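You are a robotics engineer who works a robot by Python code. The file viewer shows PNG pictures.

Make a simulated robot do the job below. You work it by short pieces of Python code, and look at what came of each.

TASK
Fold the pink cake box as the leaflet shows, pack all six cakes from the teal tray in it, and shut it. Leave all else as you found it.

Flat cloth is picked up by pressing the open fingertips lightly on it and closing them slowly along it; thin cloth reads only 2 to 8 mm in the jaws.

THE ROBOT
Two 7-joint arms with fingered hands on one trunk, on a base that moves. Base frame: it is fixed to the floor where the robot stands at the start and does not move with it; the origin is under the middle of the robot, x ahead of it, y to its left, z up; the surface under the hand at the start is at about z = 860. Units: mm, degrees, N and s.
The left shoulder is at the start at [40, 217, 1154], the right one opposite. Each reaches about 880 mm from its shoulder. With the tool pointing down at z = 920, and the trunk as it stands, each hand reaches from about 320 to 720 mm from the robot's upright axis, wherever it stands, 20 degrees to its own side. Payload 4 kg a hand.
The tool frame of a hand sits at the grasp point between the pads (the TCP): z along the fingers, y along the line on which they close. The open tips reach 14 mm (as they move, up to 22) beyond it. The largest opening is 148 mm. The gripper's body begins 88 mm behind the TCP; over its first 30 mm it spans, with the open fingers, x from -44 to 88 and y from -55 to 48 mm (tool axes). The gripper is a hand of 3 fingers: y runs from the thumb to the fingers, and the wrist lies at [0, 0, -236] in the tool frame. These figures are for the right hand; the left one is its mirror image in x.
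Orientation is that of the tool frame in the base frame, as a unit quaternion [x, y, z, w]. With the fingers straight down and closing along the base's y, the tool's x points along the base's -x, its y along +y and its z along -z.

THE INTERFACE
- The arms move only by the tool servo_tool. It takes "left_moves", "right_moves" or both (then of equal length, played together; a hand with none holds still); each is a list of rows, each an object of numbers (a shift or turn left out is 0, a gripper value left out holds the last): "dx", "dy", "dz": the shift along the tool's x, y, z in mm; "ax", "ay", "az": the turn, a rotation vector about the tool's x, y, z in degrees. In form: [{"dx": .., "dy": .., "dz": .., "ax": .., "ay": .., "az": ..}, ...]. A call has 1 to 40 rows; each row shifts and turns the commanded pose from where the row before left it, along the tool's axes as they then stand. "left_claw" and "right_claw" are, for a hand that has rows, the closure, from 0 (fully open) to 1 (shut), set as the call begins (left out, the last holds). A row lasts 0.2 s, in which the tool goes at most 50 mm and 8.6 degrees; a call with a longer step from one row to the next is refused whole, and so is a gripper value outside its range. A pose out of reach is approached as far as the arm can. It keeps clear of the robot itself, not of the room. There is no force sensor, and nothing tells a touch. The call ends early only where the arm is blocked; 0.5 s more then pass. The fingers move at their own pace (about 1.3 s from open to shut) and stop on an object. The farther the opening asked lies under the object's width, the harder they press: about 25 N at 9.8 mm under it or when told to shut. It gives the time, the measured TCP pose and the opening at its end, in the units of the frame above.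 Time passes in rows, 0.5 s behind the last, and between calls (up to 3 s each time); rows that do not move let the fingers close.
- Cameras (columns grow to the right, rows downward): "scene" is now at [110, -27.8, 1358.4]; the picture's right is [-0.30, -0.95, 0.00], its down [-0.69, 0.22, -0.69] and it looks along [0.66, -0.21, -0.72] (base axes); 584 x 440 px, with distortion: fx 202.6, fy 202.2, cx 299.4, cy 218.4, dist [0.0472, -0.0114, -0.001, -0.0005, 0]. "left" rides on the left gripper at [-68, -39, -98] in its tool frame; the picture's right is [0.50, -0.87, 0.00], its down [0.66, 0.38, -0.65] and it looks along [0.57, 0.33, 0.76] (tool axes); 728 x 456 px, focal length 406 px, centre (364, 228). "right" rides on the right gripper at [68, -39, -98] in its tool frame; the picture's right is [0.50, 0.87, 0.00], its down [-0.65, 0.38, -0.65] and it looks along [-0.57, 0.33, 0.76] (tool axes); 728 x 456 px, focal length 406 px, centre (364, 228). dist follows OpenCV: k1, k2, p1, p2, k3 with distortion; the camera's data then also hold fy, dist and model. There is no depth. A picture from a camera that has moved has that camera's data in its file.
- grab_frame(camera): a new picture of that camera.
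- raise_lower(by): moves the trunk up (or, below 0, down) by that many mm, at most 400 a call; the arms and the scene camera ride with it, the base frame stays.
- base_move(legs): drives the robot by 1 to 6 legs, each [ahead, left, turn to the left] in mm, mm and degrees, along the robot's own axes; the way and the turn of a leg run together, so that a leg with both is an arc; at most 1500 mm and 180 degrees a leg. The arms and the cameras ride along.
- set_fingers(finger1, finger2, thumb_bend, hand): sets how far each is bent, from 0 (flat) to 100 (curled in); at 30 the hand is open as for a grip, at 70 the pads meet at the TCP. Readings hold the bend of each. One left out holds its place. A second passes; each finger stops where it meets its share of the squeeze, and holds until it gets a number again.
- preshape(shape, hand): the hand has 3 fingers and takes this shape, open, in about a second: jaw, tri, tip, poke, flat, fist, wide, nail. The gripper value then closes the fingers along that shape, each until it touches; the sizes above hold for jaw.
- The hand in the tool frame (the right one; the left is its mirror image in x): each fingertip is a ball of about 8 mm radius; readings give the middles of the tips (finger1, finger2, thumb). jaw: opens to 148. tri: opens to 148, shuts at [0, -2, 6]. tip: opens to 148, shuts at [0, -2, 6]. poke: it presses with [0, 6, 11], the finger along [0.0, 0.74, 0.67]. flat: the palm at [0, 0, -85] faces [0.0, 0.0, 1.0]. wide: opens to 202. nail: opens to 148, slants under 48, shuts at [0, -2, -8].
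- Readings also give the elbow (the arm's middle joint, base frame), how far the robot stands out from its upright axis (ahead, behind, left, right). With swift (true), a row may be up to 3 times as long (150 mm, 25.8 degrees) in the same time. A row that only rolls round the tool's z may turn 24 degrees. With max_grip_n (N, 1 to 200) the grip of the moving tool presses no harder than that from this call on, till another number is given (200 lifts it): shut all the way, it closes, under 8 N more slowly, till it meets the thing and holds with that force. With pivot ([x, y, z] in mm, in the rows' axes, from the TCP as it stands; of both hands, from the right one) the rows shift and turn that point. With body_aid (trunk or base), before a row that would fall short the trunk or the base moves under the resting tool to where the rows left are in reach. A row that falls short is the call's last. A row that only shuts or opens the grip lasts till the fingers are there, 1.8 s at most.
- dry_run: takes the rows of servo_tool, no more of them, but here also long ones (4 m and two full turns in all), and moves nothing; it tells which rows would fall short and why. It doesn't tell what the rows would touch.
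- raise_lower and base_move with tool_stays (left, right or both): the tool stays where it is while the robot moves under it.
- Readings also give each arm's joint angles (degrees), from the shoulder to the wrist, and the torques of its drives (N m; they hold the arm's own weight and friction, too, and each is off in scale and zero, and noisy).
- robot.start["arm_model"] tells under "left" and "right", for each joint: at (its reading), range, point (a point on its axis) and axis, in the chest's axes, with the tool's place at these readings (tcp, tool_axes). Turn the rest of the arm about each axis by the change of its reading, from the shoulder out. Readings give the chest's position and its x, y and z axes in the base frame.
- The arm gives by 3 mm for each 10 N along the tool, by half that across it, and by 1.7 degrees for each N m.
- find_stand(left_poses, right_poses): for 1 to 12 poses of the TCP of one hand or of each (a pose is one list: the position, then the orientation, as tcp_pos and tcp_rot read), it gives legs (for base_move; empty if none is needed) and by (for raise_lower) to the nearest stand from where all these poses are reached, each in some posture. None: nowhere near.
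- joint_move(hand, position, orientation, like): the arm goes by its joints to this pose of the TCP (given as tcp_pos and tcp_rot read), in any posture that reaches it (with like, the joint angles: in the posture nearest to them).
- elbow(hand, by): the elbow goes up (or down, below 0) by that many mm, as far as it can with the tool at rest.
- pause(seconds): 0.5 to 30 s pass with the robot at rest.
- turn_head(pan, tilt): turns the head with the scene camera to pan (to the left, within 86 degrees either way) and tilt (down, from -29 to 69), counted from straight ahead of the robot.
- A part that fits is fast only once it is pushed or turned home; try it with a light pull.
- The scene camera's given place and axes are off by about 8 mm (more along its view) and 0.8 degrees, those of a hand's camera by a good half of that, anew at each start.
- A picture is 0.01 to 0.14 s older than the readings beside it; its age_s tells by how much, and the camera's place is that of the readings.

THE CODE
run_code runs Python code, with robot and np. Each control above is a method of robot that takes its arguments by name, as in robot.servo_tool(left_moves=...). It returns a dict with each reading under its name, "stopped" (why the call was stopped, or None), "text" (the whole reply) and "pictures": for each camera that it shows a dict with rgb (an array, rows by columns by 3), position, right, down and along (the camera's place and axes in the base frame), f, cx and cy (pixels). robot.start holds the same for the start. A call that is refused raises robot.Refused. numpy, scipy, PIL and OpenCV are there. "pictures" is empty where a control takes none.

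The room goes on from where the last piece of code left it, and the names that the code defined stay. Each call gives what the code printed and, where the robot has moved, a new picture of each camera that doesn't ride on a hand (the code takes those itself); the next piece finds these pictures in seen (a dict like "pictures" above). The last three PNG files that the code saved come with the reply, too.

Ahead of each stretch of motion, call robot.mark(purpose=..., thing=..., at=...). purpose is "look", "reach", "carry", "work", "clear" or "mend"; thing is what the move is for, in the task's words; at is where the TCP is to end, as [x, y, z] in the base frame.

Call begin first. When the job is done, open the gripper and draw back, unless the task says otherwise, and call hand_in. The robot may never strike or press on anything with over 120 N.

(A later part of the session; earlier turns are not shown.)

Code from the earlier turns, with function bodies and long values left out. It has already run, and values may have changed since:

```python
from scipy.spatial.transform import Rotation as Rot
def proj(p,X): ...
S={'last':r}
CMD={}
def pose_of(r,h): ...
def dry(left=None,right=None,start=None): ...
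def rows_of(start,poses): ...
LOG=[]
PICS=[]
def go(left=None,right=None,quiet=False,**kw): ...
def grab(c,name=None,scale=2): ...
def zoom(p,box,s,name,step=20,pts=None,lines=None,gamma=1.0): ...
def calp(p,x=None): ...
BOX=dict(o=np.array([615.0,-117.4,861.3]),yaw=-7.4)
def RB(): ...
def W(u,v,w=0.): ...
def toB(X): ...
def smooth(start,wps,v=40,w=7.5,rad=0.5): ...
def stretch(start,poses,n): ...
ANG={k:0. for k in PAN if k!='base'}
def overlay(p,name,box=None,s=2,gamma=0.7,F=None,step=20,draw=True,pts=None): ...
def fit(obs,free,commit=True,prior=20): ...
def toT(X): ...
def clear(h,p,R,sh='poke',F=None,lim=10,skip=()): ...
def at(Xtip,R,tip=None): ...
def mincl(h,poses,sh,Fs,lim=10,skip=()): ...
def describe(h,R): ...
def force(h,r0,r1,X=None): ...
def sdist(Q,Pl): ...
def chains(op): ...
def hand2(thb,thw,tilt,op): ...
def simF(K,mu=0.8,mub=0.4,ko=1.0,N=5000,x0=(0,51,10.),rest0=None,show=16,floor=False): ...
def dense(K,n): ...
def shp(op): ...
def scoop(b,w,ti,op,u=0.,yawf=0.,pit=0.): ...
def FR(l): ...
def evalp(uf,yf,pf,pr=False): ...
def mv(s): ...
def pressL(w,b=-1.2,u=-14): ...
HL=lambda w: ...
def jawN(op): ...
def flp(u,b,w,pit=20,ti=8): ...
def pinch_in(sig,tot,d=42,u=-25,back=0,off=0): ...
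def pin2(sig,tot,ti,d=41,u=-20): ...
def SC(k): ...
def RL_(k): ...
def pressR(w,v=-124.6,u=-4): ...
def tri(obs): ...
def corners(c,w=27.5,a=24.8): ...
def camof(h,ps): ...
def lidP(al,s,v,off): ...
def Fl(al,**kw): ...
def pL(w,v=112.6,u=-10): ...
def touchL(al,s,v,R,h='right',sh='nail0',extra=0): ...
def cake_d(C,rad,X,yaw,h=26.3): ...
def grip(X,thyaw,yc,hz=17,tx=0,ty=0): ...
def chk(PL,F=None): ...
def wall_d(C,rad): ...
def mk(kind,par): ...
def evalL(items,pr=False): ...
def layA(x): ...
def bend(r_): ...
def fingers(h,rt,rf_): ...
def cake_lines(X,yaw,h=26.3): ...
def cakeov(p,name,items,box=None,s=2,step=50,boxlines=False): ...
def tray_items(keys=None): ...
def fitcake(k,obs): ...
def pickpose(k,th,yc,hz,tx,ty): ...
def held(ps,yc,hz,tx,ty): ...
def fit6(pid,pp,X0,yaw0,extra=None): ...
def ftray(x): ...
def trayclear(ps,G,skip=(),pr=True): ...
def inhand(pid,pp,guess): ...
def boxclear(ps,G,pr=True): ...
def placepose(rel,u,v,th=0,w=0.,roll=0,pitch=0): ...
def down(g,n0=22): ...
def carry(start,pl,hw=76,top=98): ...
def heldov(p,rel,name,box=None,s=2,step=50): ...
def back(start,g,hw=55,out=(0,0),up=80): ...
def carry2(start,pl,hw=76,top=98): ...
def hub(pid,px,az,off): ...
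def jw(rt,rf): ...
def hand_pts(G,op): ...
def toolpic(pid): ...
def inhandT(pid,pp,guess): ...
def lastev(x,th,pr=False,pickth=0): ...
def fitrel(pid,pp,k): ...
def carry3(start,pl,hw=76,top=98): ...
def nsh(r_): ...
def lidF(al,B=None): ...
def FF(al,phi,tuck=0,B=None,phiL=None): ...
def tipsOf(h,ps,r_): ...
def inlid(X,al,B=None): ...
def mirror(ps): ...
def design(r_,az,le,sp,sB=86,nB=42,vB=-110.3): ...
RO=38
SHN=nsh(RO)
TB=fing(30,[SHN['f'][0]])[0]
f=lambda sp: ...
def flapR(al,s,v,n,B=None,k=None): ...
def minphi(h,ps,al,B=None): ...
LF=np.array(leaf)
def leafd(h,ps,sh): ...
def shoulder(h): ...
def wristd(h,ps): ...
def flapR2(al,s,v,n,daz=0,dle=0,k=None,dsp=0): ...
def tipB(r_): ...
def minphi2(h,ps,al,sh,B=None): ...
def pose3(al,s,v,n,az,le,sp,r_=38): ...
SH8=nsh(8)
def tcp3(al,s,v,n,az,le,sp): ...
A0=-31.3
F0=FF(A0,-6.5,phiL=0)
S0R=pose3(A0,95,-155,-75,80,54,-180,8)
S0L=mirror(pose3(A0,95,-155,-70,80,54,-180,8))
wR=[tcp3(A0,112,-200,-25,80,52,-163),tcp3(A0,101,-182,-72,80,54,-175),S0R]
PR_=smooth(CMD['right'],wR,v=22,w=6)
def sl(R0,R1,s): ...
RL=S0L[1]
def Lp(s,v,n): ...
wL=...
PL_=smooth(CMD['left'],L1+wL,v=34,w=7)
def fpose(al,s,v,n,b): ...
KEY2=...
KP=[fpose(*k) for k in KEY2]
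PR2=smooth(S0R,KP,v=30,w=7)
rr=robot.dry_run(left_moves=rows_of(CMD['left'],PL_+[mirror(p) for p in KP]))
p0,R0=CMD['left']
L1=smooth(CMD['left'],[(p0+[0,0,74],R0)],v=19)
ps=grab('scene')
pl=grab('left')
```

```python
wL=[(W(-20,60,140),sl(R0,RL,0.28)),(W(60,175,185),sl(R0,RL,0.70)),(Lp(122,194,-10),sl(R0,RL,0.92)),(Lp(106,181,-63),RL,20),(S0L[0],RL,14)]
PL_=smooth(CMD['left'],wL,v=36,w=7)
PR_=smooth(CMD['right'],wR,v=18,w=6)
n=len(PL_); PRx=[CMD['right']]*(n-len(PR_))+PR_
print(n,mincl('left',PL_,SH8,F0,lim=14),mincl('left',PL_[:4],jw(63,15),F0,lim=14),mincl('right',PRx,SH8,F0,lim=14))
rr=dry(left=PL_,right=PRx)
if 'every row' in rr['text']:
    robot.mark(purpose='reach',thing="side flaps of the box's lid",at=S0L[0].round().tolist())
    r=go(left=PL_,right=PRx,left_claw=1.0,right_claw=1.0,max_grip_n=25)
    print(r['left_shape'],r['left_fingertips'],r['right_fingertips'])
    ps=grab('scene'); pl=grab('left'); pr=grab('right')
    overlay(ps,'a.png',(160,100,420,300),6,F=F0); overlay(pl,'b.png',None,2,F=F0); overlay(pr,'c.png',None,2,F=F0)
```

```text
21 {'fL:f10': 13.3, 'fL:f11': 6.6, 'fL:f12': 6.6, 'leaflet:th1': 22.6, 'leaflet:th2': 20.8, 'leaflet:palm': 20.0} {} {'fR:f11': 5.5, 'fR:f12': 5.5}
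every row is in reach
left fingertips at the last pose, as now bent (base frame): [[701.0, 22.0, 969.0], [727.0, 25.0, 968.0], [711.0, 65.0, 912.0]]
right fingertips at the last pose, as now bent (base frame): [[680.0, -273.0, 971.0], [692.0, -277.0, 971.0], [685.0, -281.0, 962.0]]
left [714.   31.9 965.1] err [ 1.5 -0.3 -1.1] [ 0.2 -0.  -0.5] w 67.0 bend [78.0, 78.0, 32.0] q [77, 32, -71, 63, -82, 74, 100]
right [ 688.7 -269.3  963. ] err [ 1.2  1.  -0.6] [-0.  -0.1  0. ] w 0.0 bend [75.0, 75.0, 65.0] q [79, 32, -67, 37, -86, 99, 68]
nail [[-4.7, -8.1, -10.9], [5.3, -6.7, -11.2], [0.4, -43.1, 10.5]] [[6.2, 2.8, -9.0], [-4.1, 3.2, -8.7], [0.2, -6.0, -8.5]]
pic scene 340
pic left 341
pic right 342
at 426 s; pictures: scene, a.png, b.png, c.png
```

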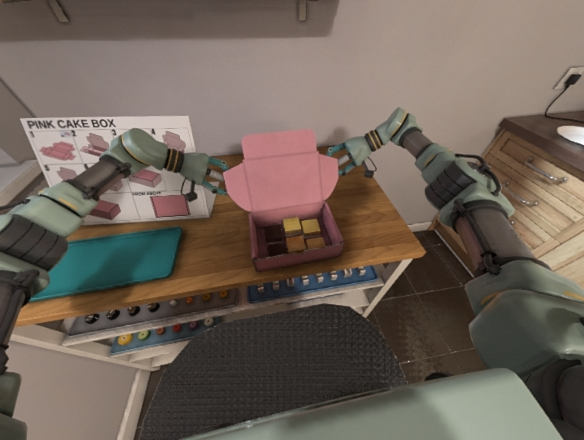

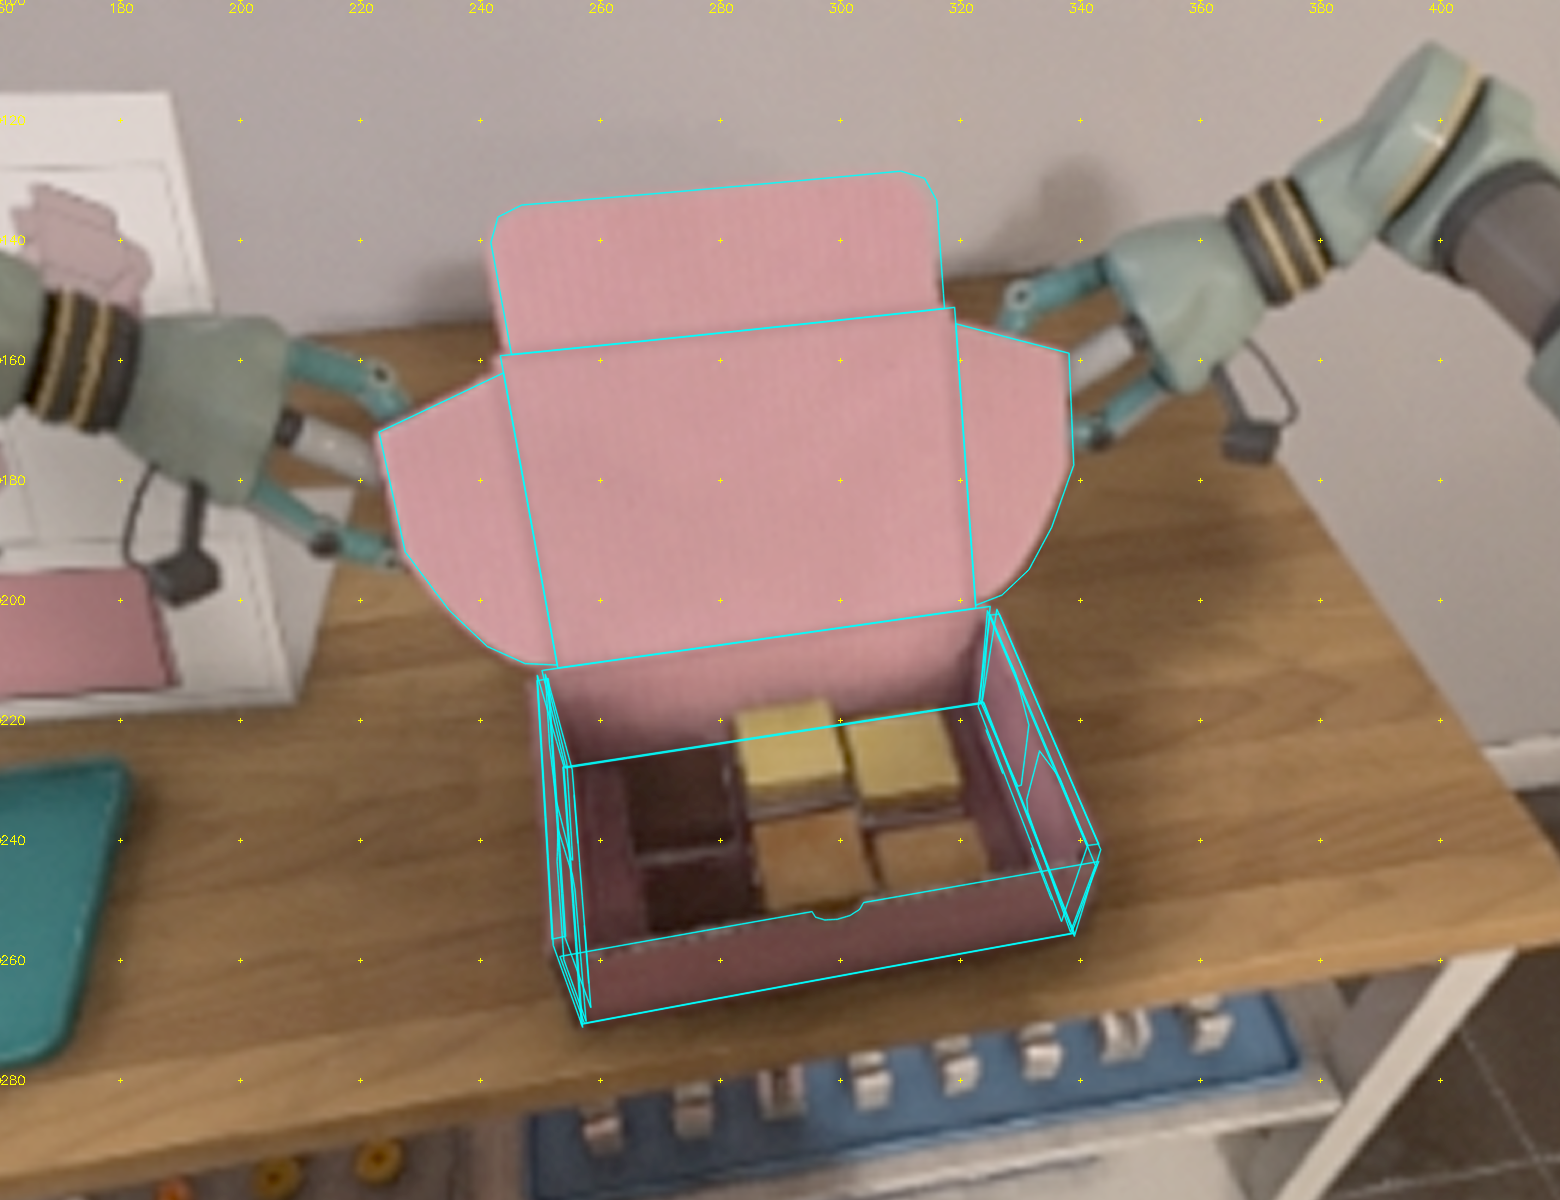

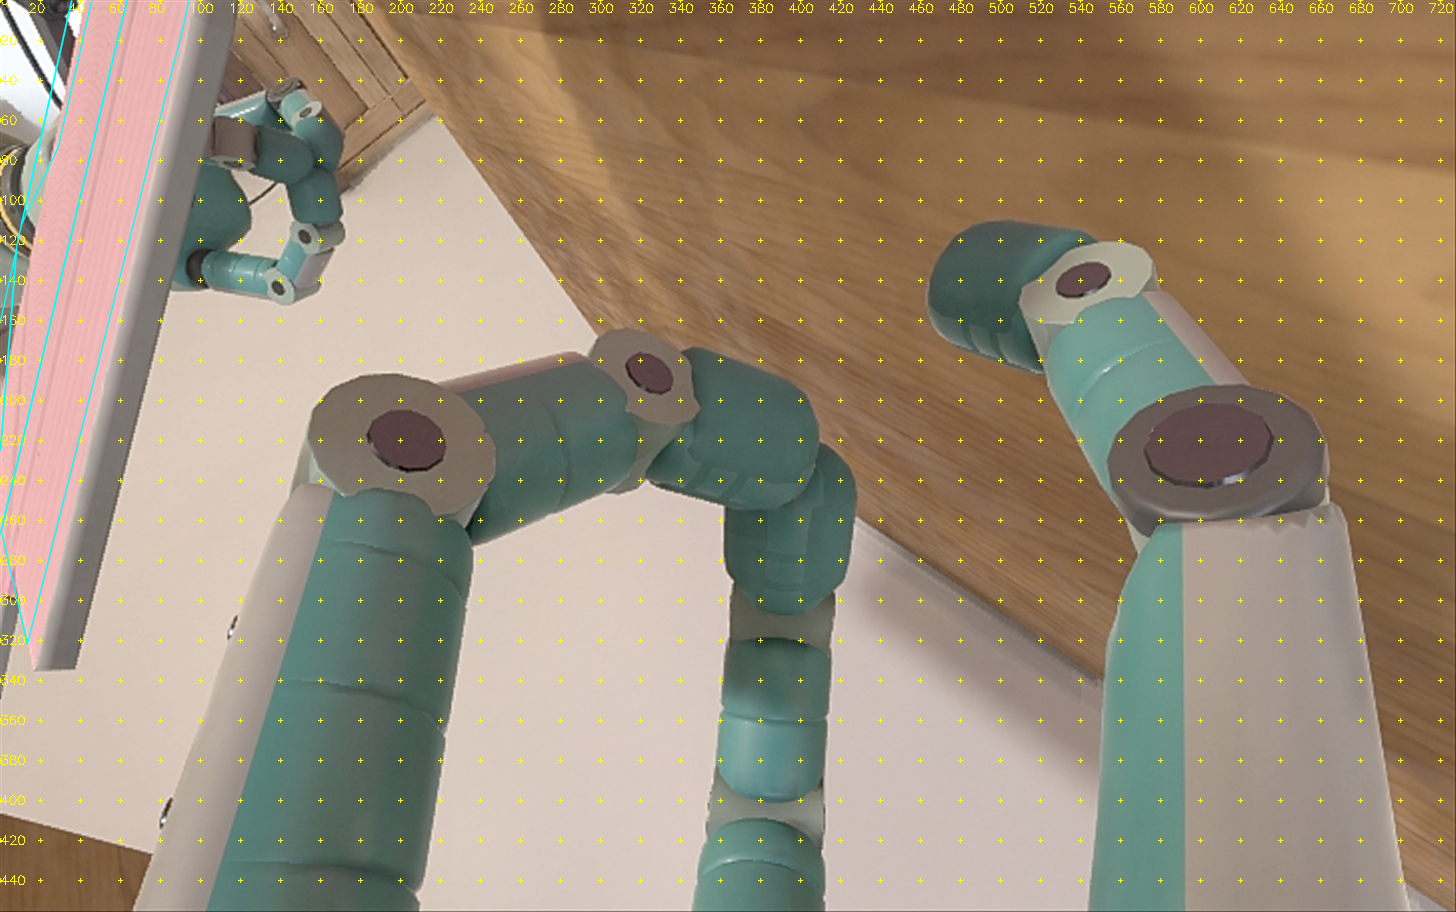

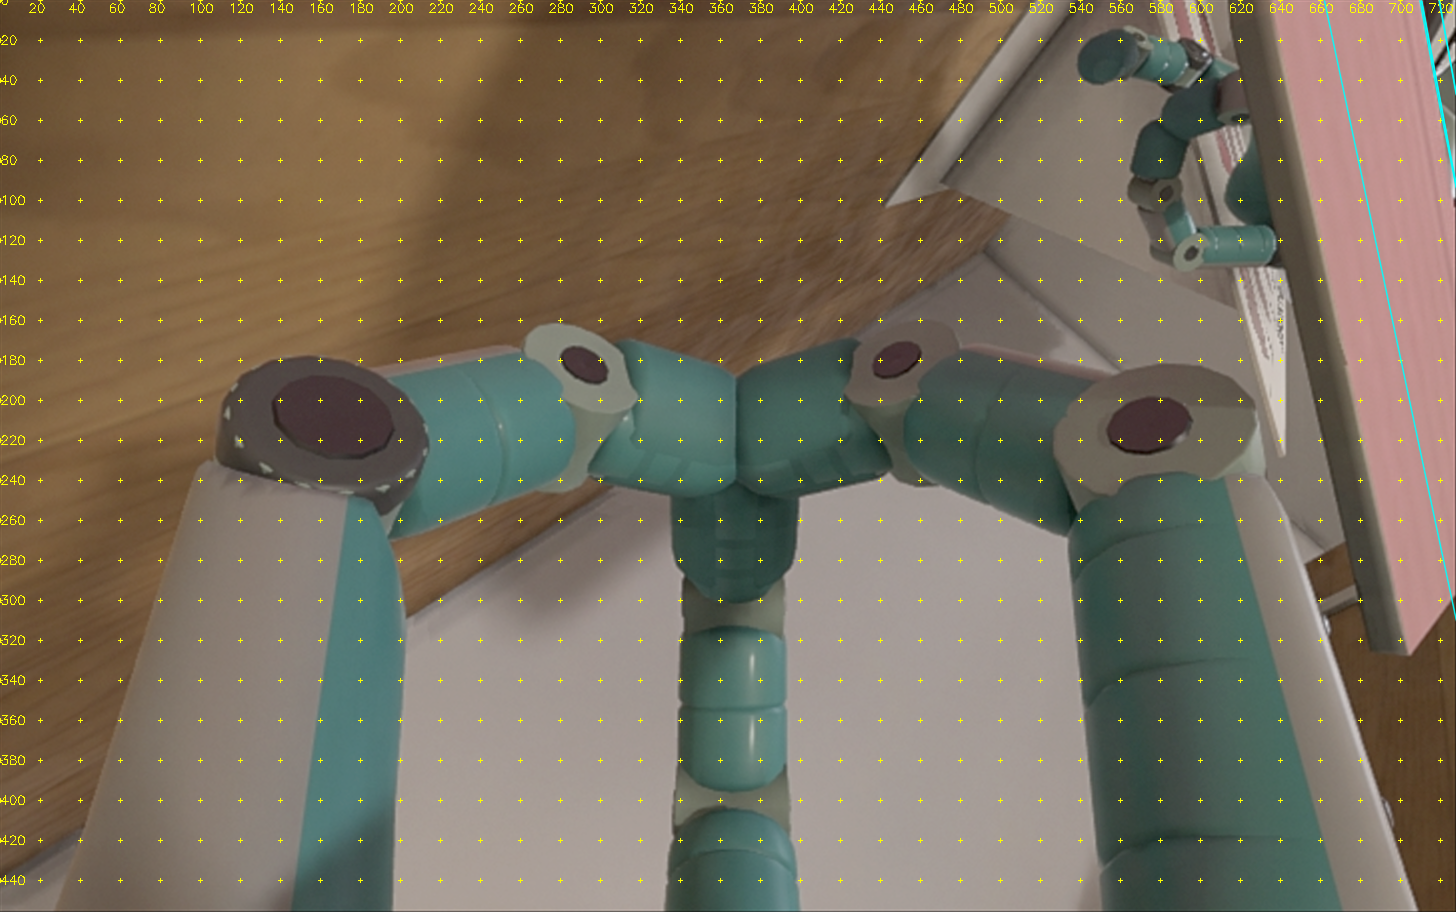

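```python
shx=dict(th=[(43,10.5),(58,-15),(67,-51),(42,-92)],f=SH8['f'])
print(leafd('left',pose_of(r,'left'),shx), leafd('left',pose_of(r,'left'),SHN))
from PIL import Image
a=PICS[338]['rgb'][100:240,0:240]; b=PICS[340]['rgb'][100:240,0:240]
Image.fromarray(np.vstack([a,b])).resize((240*6,280*6),Image.BICUBIC).save('a.png')
zoom(PICS[342],(420,0,728,240),5,'b.png')
for i in (338,340): print(proj(calp(PICS[i]),LF)[0].round(1).tolist())
for i in range(90,97): print(i,LOG[i]['left_shape'],LOG[i]['left_bend'],LOG[i]['left_width'],LOG[i]['left_fingertips'])
```

```text
(11.2, 'th2') (14.1, 'th2')
[[209.3, 217.1], [67.2, 227.1], [20.2, 120.8], [188.2, 117.0]]
[[209.7, 217.0], [67.2, 226.9], [20.3, 120.2], [188.8, 116.7]]
90 fingers [79.0, 54.0, 57.0] 1.4 [[-6.5, -1.4, -19.0], [29.2, 6.6, 15.2], [-0.1, -15.8, -14.6]]
91 fingers [79.0, 54.0, 57.0] 1.3 [[-6.4, -0.1, -18.1], [30.2, 5.9, 17.3], [-0.5, -14.8, -14.0]]
92 fingers [78.0, 55.0, 58.0] 0.9 [[-6.0, 0.5, -18.0], [27.8, 5.1, 16.0], [-0.3, -14.4, -15.1]]
93 fingers [78.0, 56.0, 59.0] 0.8 [[-5.6, 2.2, -18.4], [26.3, 3.4, 15.7], [-0.8, -12.1, -13.8]]
94 nail [61.0, 62.0, 49.0] 48.1 [[-26.7, 14.7, -8.1], [25.3, 16.3, -8.0], [0.1, -30.9, -8.0]]
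95 nail [75.0, 73.0, 63.0] 0.1 [[-5.2, 3.1, -9.2], [8.1, 4.5, -5.8], [-0.2, -8.3, -7.8]]
96 nail [76.0, 75.0, 64.0] 0.1 [[-4.3, 3.6, -9.0], [6.7, 0.8, -9.2], [-1.1, -7.4, -8.7]]
at 426 s; pictures: a.png, b.png
```

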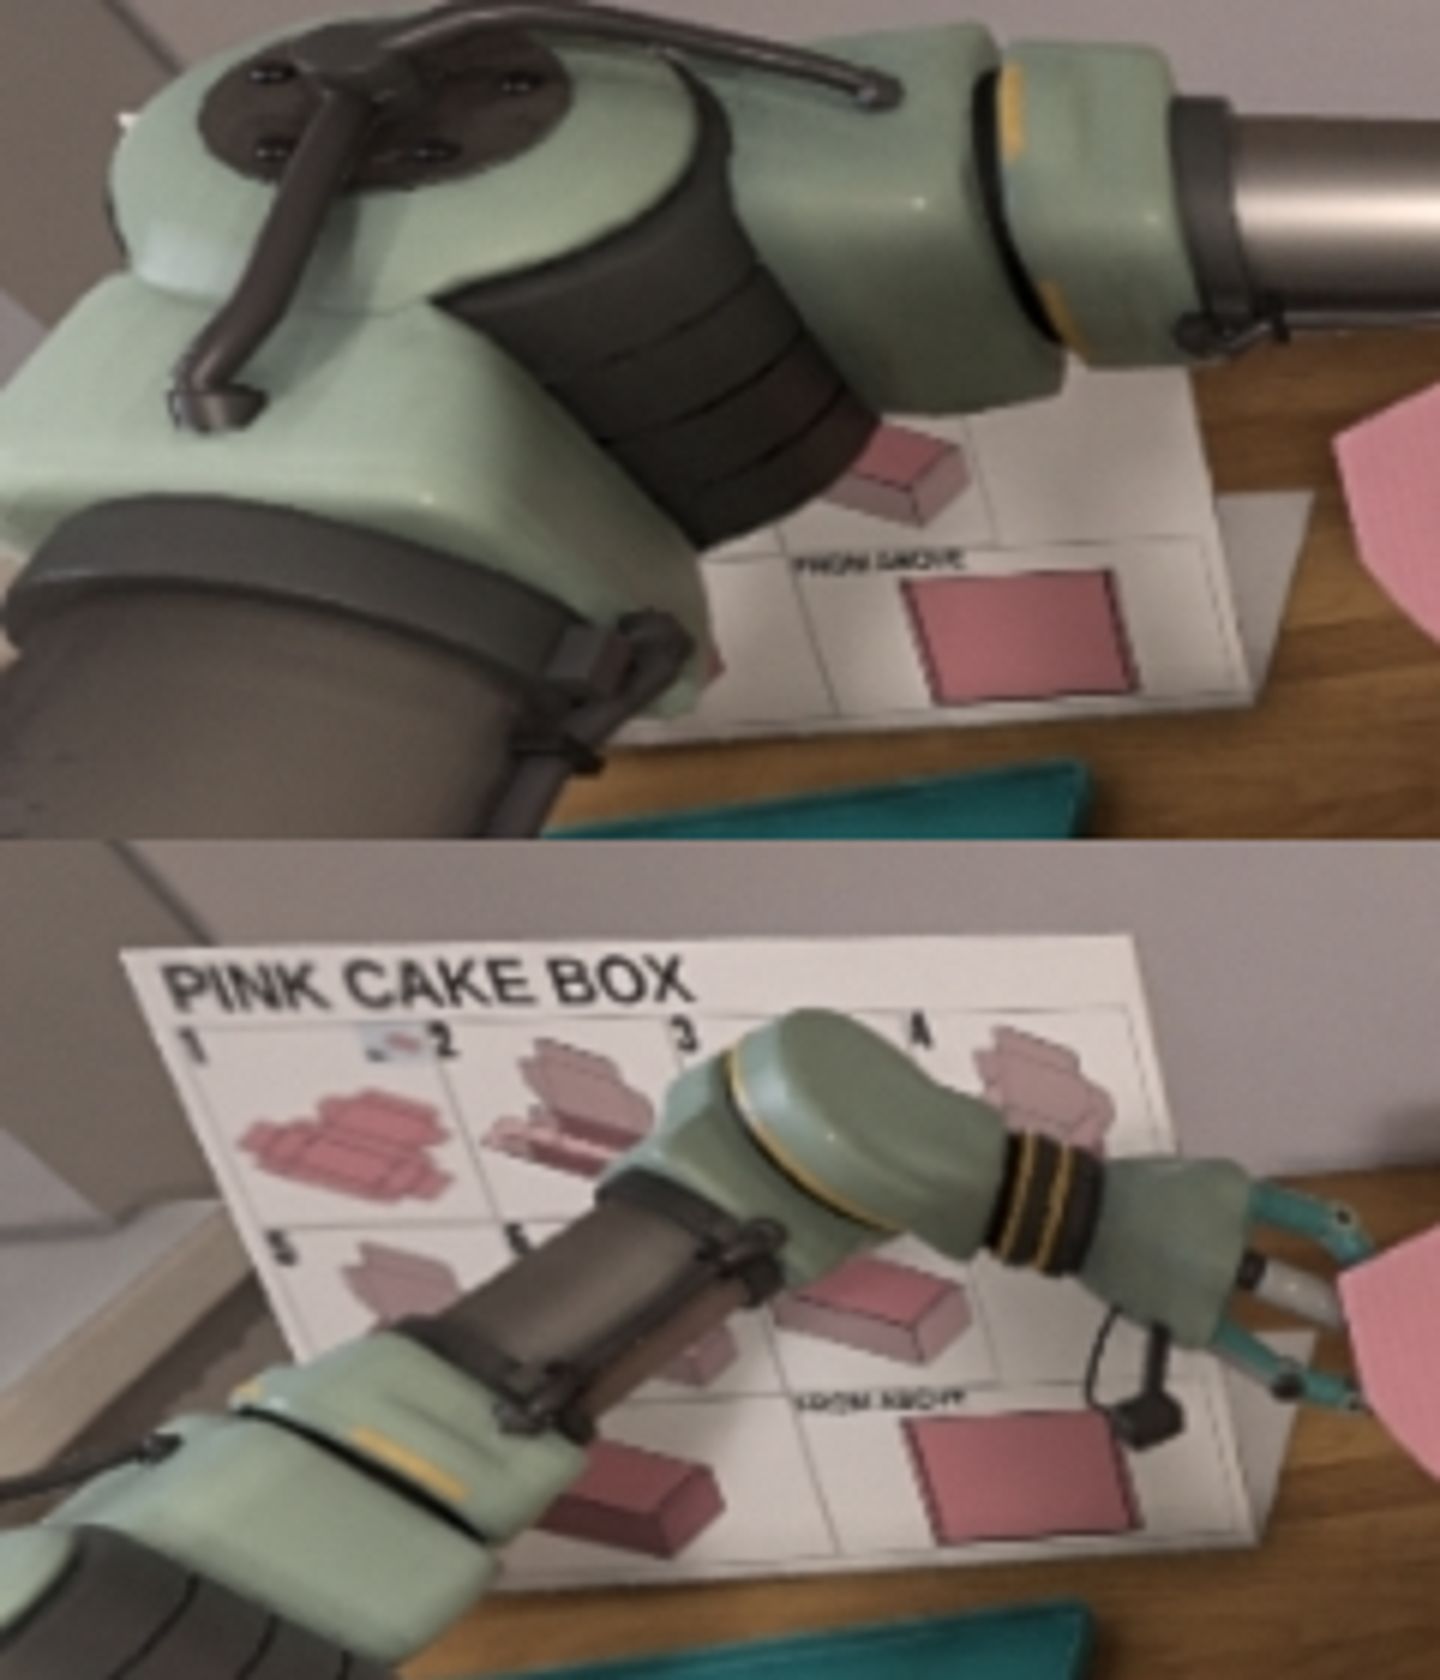

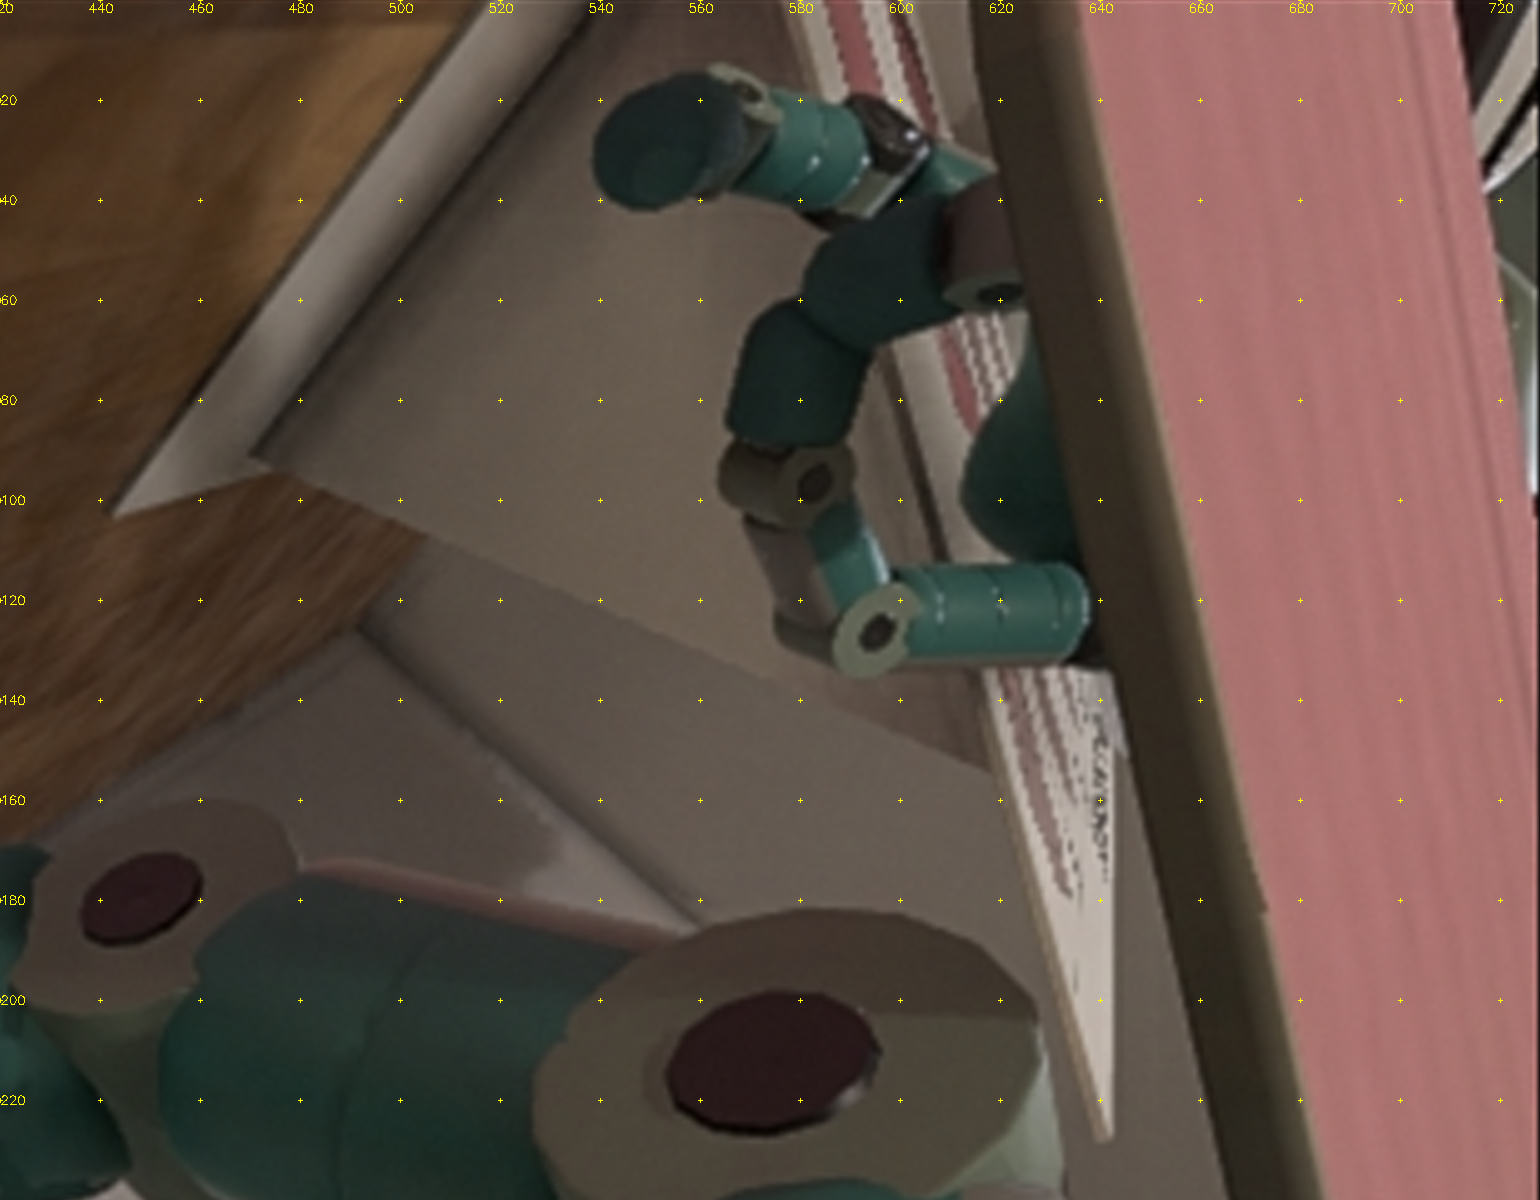

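```python
PR2=smooth(CMD['right'],KP[:3],v=11,w=4); PL2=smooth(CMD['left'],[mirror(p) for p in KP[:3]],v=11,w=4)
n=max(len(PR2),len(PL2)); PR2=stretch(CMD['right'],PR2,n); PL2=stretch(CMD['left'],PL2,n); print(n)
R_before=S['last']
robot.mark(purpose='work',thing="side flaps of the box's lid",at=KP[2][0].round().tolist())
r=go(left=PL2,right=PR2,left_claw=0.595,right_claw=0.595,max_grip_n=25)
print(r['left_shape'],r['left_fingertips'],r['right_fingertips'])
ps=grab('scene'); pl=grab('left'); pr=grab('right')
F1=FF(-19,41)
overlay(ps,'a.png',(160,100,420,300),6,F=F1); overlay(pl,'b.png',None,2,F=F1); overlay(pr,'c.png',None,2,F=F1)
```

```text
10
left [ 654.5   45.5 1011.4] err [ 2.7  2.3 -1.5] [ 0.1 -0.1 -0.2] w 60.2 bend [55.0, 55.0, 45.0] q [79, 38, -70, 76, -80, 79, 87]
right [ 621.6 -269.1 1013.2] err [ 0.  -0.   0.3] [0.5 0.2 0.1] w 59.3 bend [55.0, 56.0, 46.0] q [80, 42, -66, 58, -85, 103, 59]
nail [[-33.5, 18.5, -0.3], [33.1, 17.9, -1.2], [-0.2, -37.6, -1.2]] [[33.9, 19.9, -0.2], [-31.8, 18.2, -1.5], [-0.2, -37.1, -1.7]]
pic scene 343
pic left 344
pic right 345
at 430 s; pictures: scene, a.png, b.png, c.png
```

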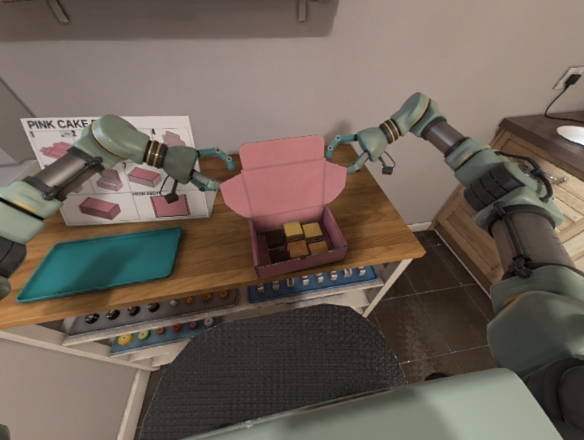

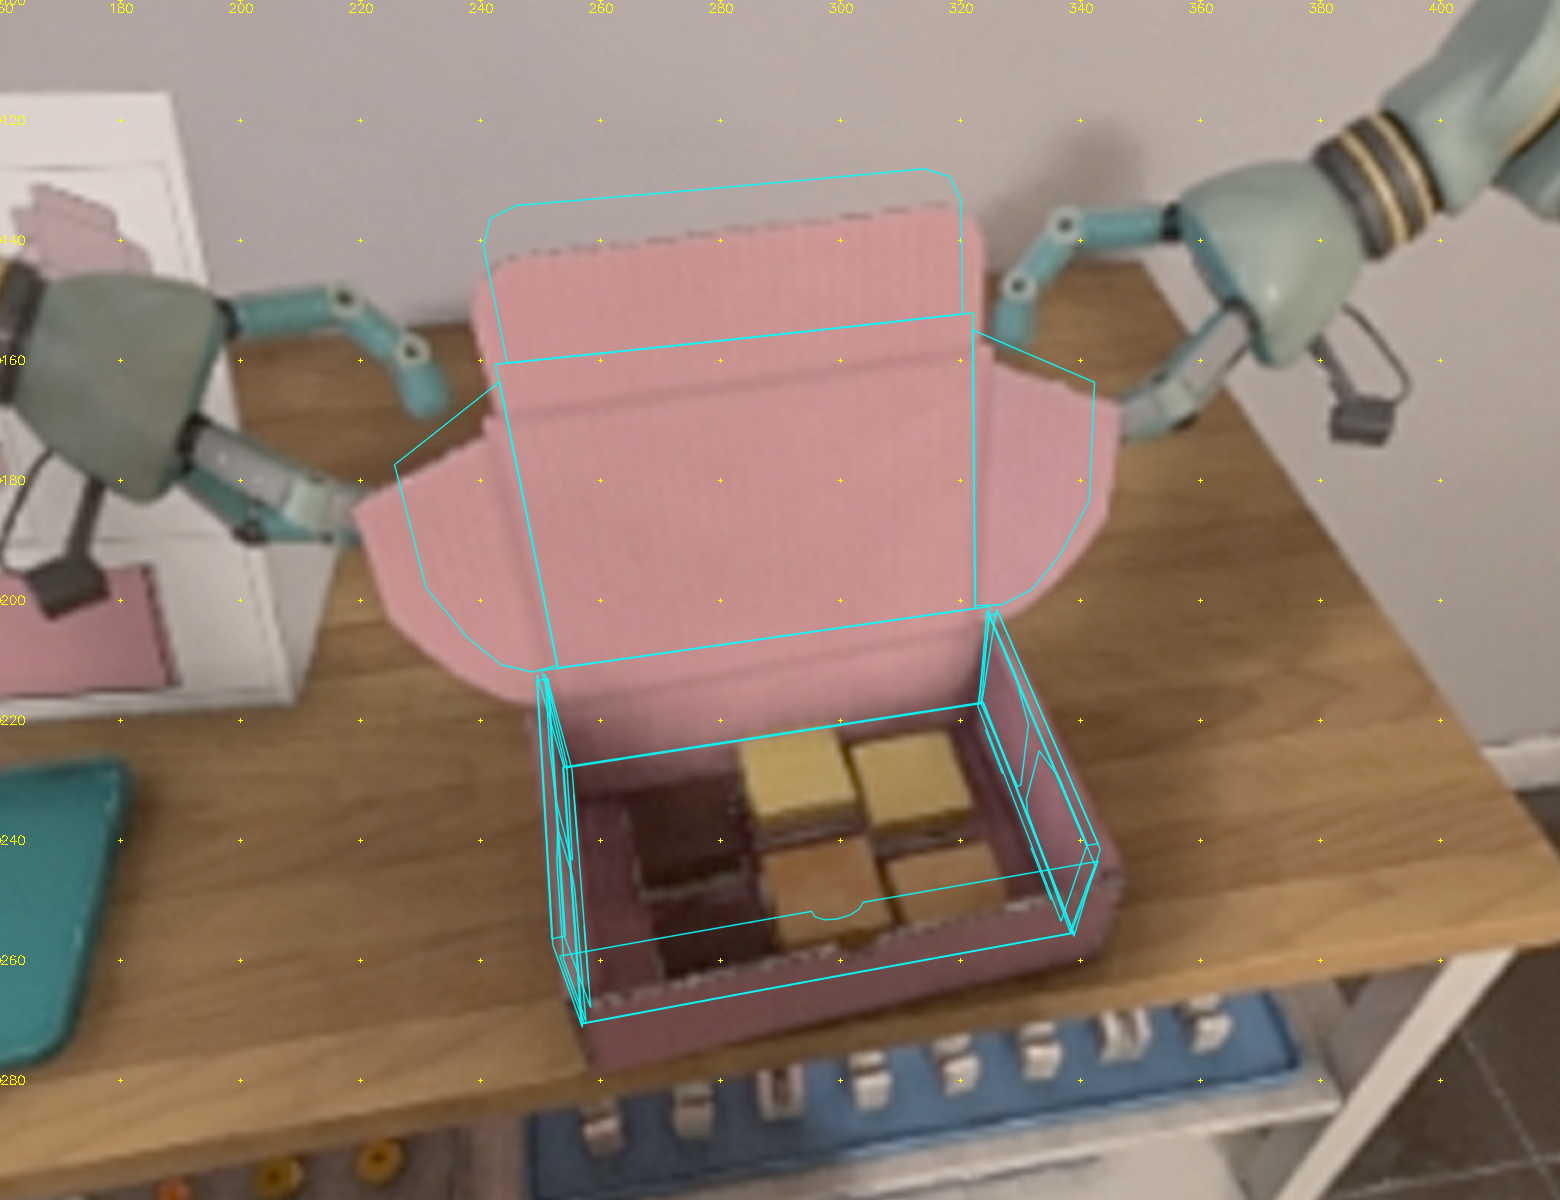

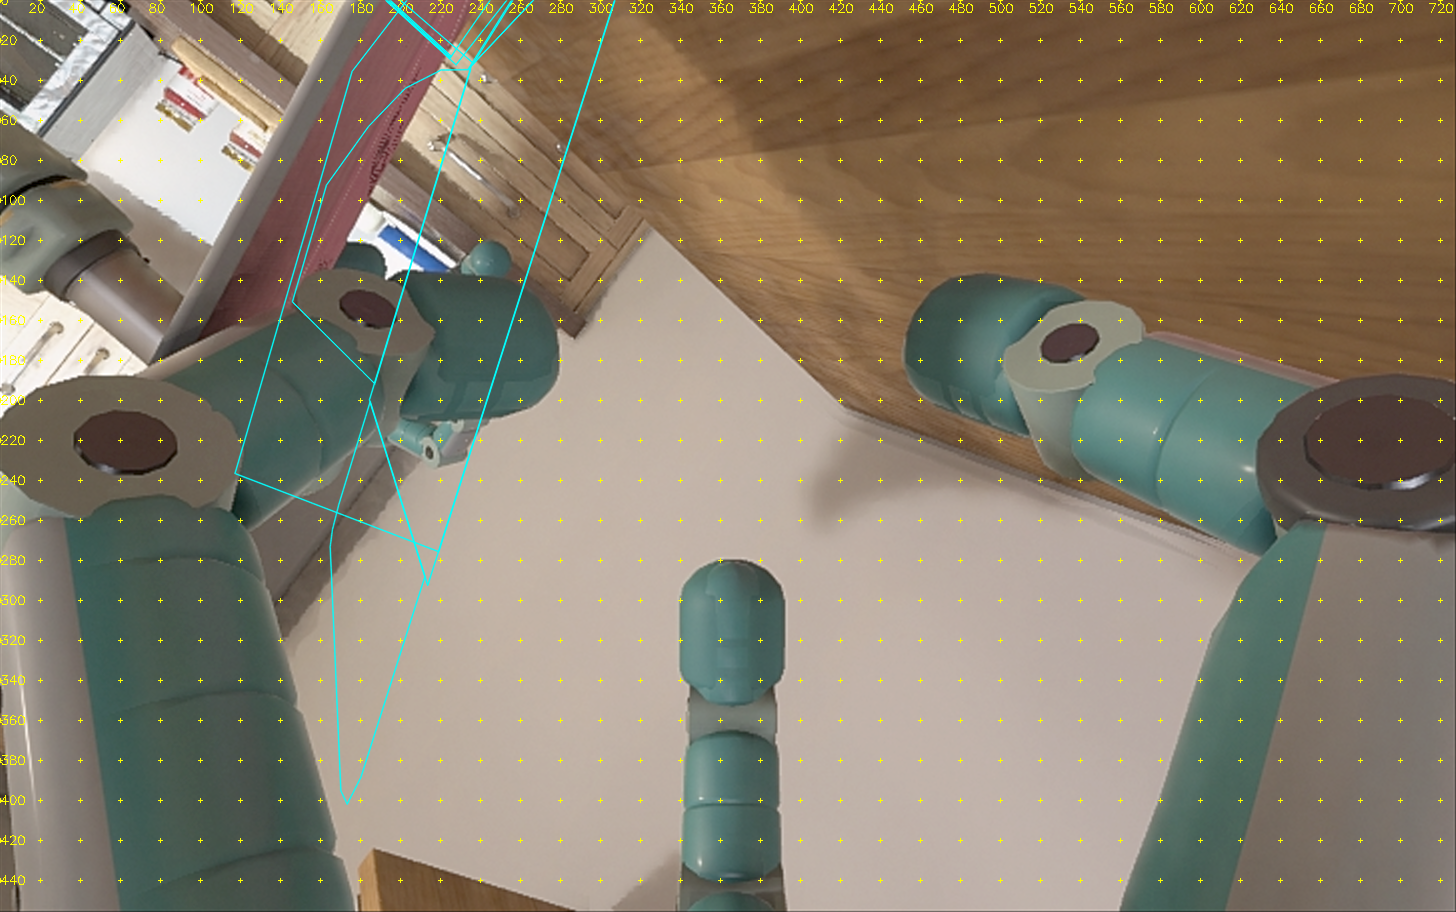

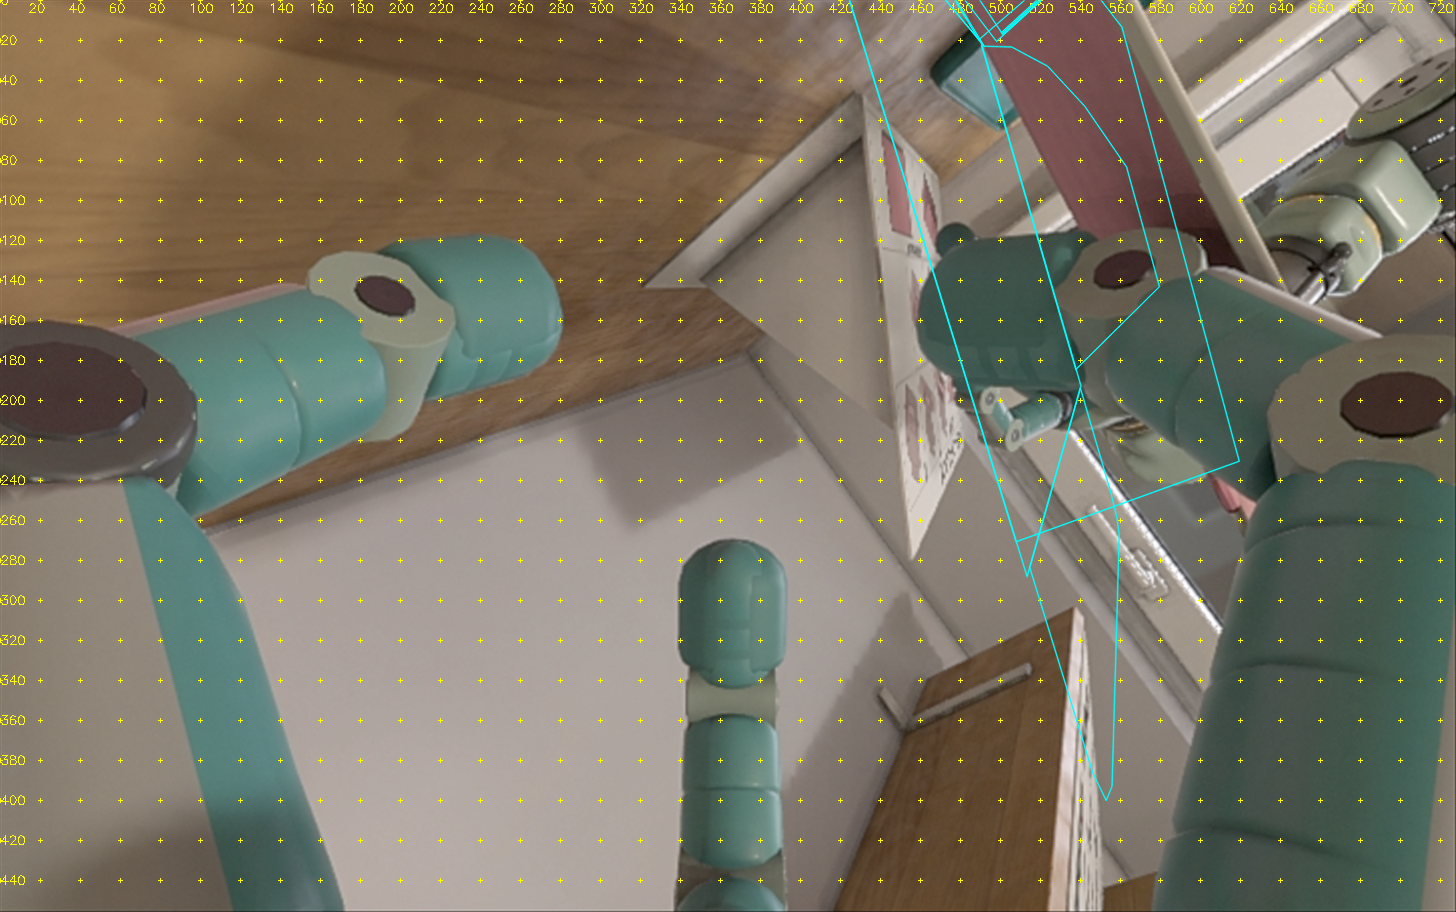

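```python
zoom(PICS[343],(210,125,360,285),10,'a.png',step=10,gamma=0.7)
for h in CMD: force(h,R_before,S['last'])
print(toT(BOX['o']),BOX)
```

```text
left pushes with (box frame) [-0.1 -0.1 -0.3] res [-1.12  0.21  0.46  0.08  0.01 -0.01 -0.07]
right pushes with (box frame) [-0.1 -1.2  0.9] res [-1.69 -0.63  1.28 -0.31 -0.09  0.08 -0.05]
[-117.02510555    3.231103      0.        ] {'o': array([500.134007  , -99.72533766, 861.8       ]), 'yaw': np.float64(-5.5321529342234)}
at 430 s; pictures: a.png
```

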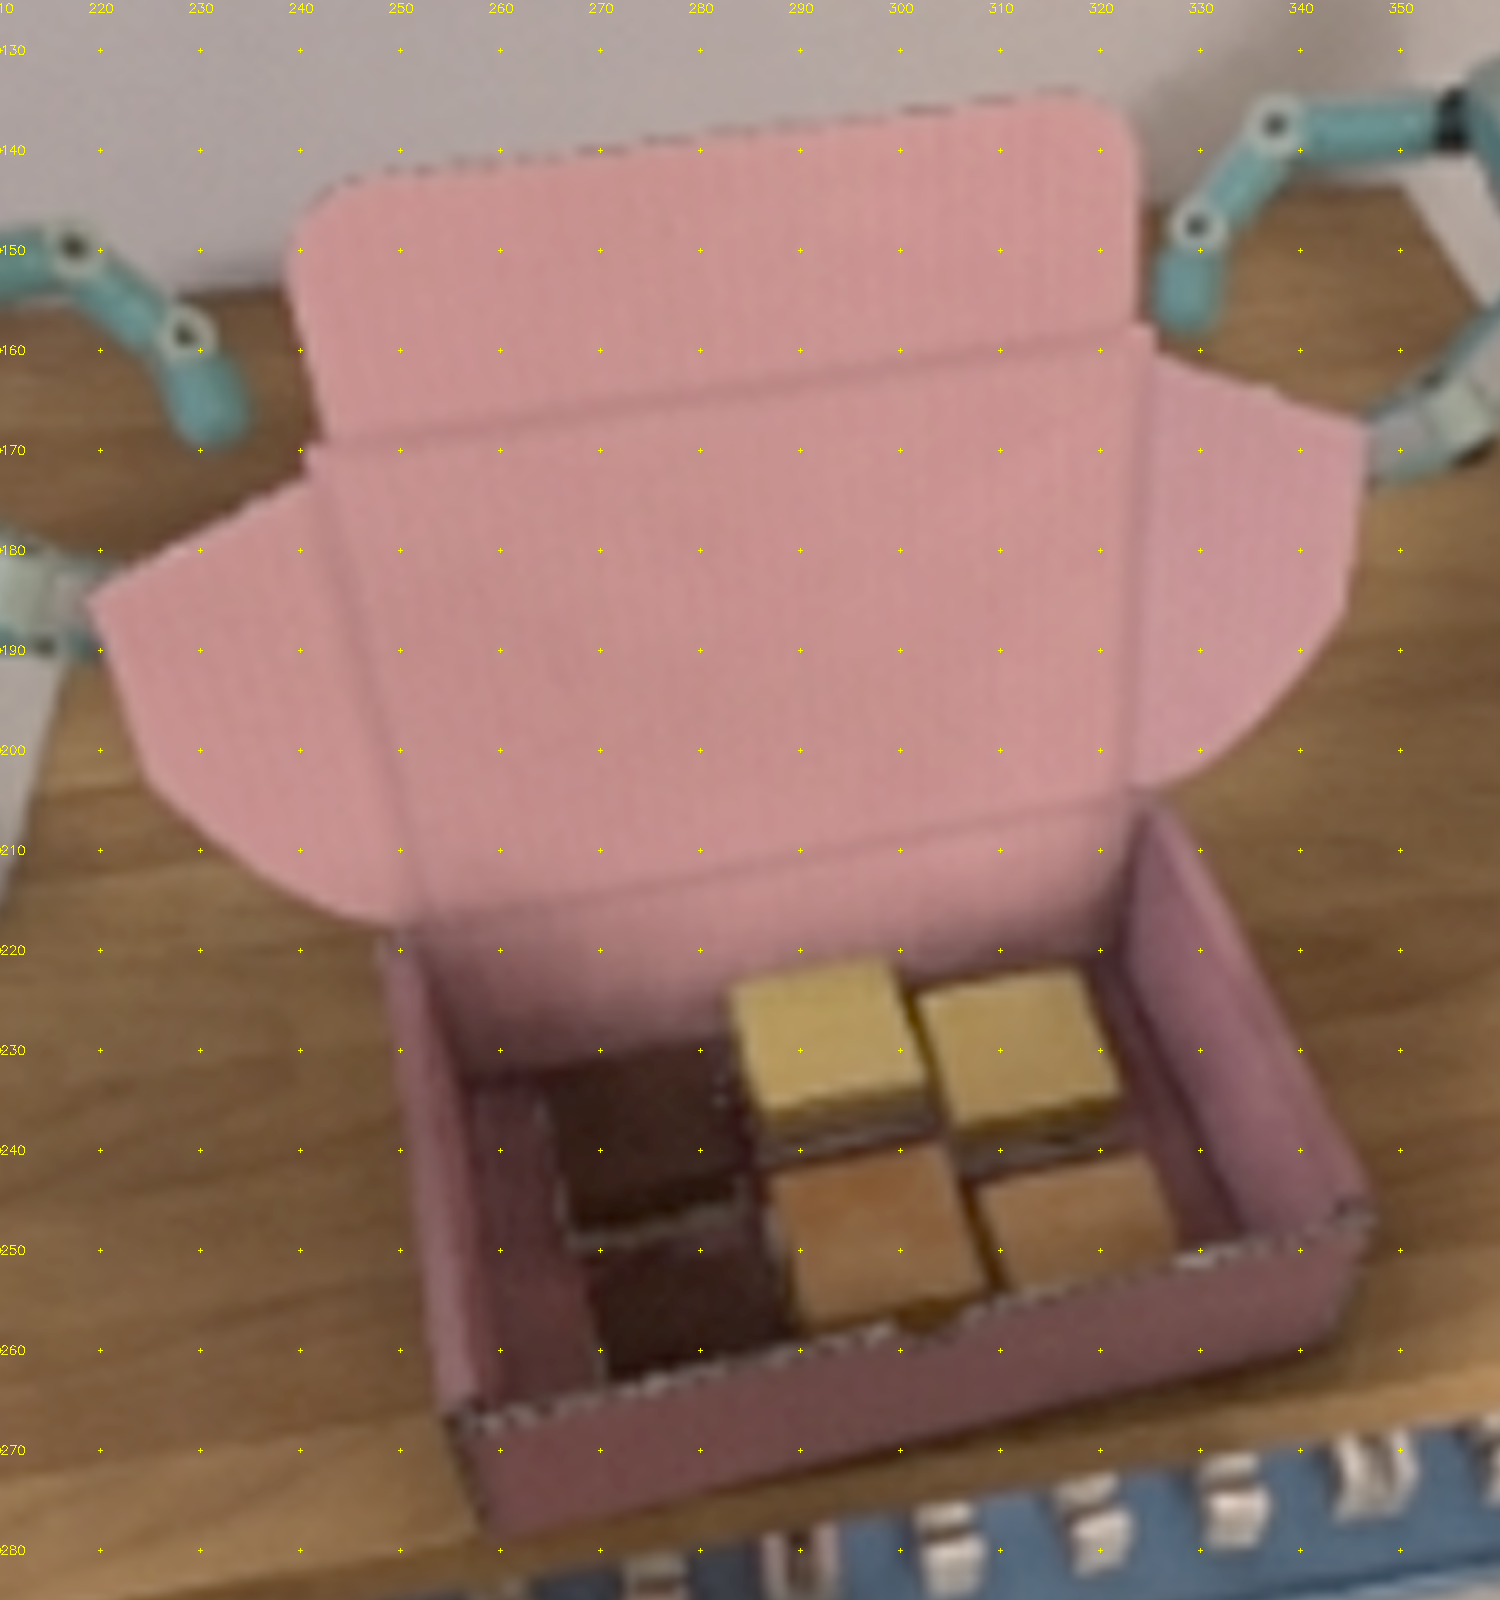

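```python
OLD=(dict(ANG),BOX['o'].copy(),BOX['yaw'])
ANG['lid']=-8; ANG['fR']=15; ANG['fL']=15
fit({343:{'FL':(259.3,278.8),'FR':(343.2,258.3),'FWl':(255.2,267.5),'FWr':(346.7,247.8),'lidL':(251.3,217.2),'lidR':(323.2,204.0),'lidFL':(240.8,169.6),'lidFR':(324.6,157.6),'Lfa':(218.7,185.2),'Lfb':(225,203.5),'Rfa':(346.8,168),'Rfb':(344.3,186),'nL':(299,258.2),'nR':(307.3,256.3)},344:{'Lfa':(79,178)}},['x','y','yaw','lid','fL','fR','B'])
print(toT(BOX['o']), 'alpha',ANG['lid']+ANG['B']-90, RB().inv().apply(BOX['o']-OLD[1]))
overlay(PICS[343],'a.png',(210,125,360,285),10); overlay(PICS[344],'b.png',None,2); overlay(PICS[345],'c.png',None,2)
for h in CMD: print(clear(h,*pose_of(S['last'],h),SHN))
```

```text
res [0.5, 0.5, -1.0, 1.4, 0.9, 0.3, -0.0, -0.6, 1.0, 0.6, -0.0, 0.7, 0.8, 0.0, -0.6, 0.3, -0.1, -1.5, -0.1, -0.8, -0.1, -0.3, 0.4, 0.2, -0.1, -0.2, 0.1, -0.3, -0.6, 9.2]
[481.4 -99.2 861.8] -2.66 {'F': np.float64(84.9), 'eFL': 90, 'eFR': 90, 'B': np.float64(86.6), 'eBL': 90, 'eBR': 90, 'lid': np.float64(-7.4), 'fL': np.float64(2.2), 'fR': np.float64(21.9), 'oL': 89, 'sL': 88, 'iL': 92, 'oR': 89, 'sR': 88, 'iR': 92}
[-135.70209266    1.3515135     0.        ] alpha -10.716221461986422 [-18.76781823  -0.36290876   0.        ]
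{'fL:f10': 5.8, 'fL:f11': 1.2, 'fL:f12': 7.4}
{'fR:f10': 6.6, 'fR:f11': 5.8}
at 430 s; pictures: a.png, b.png, c.png
```

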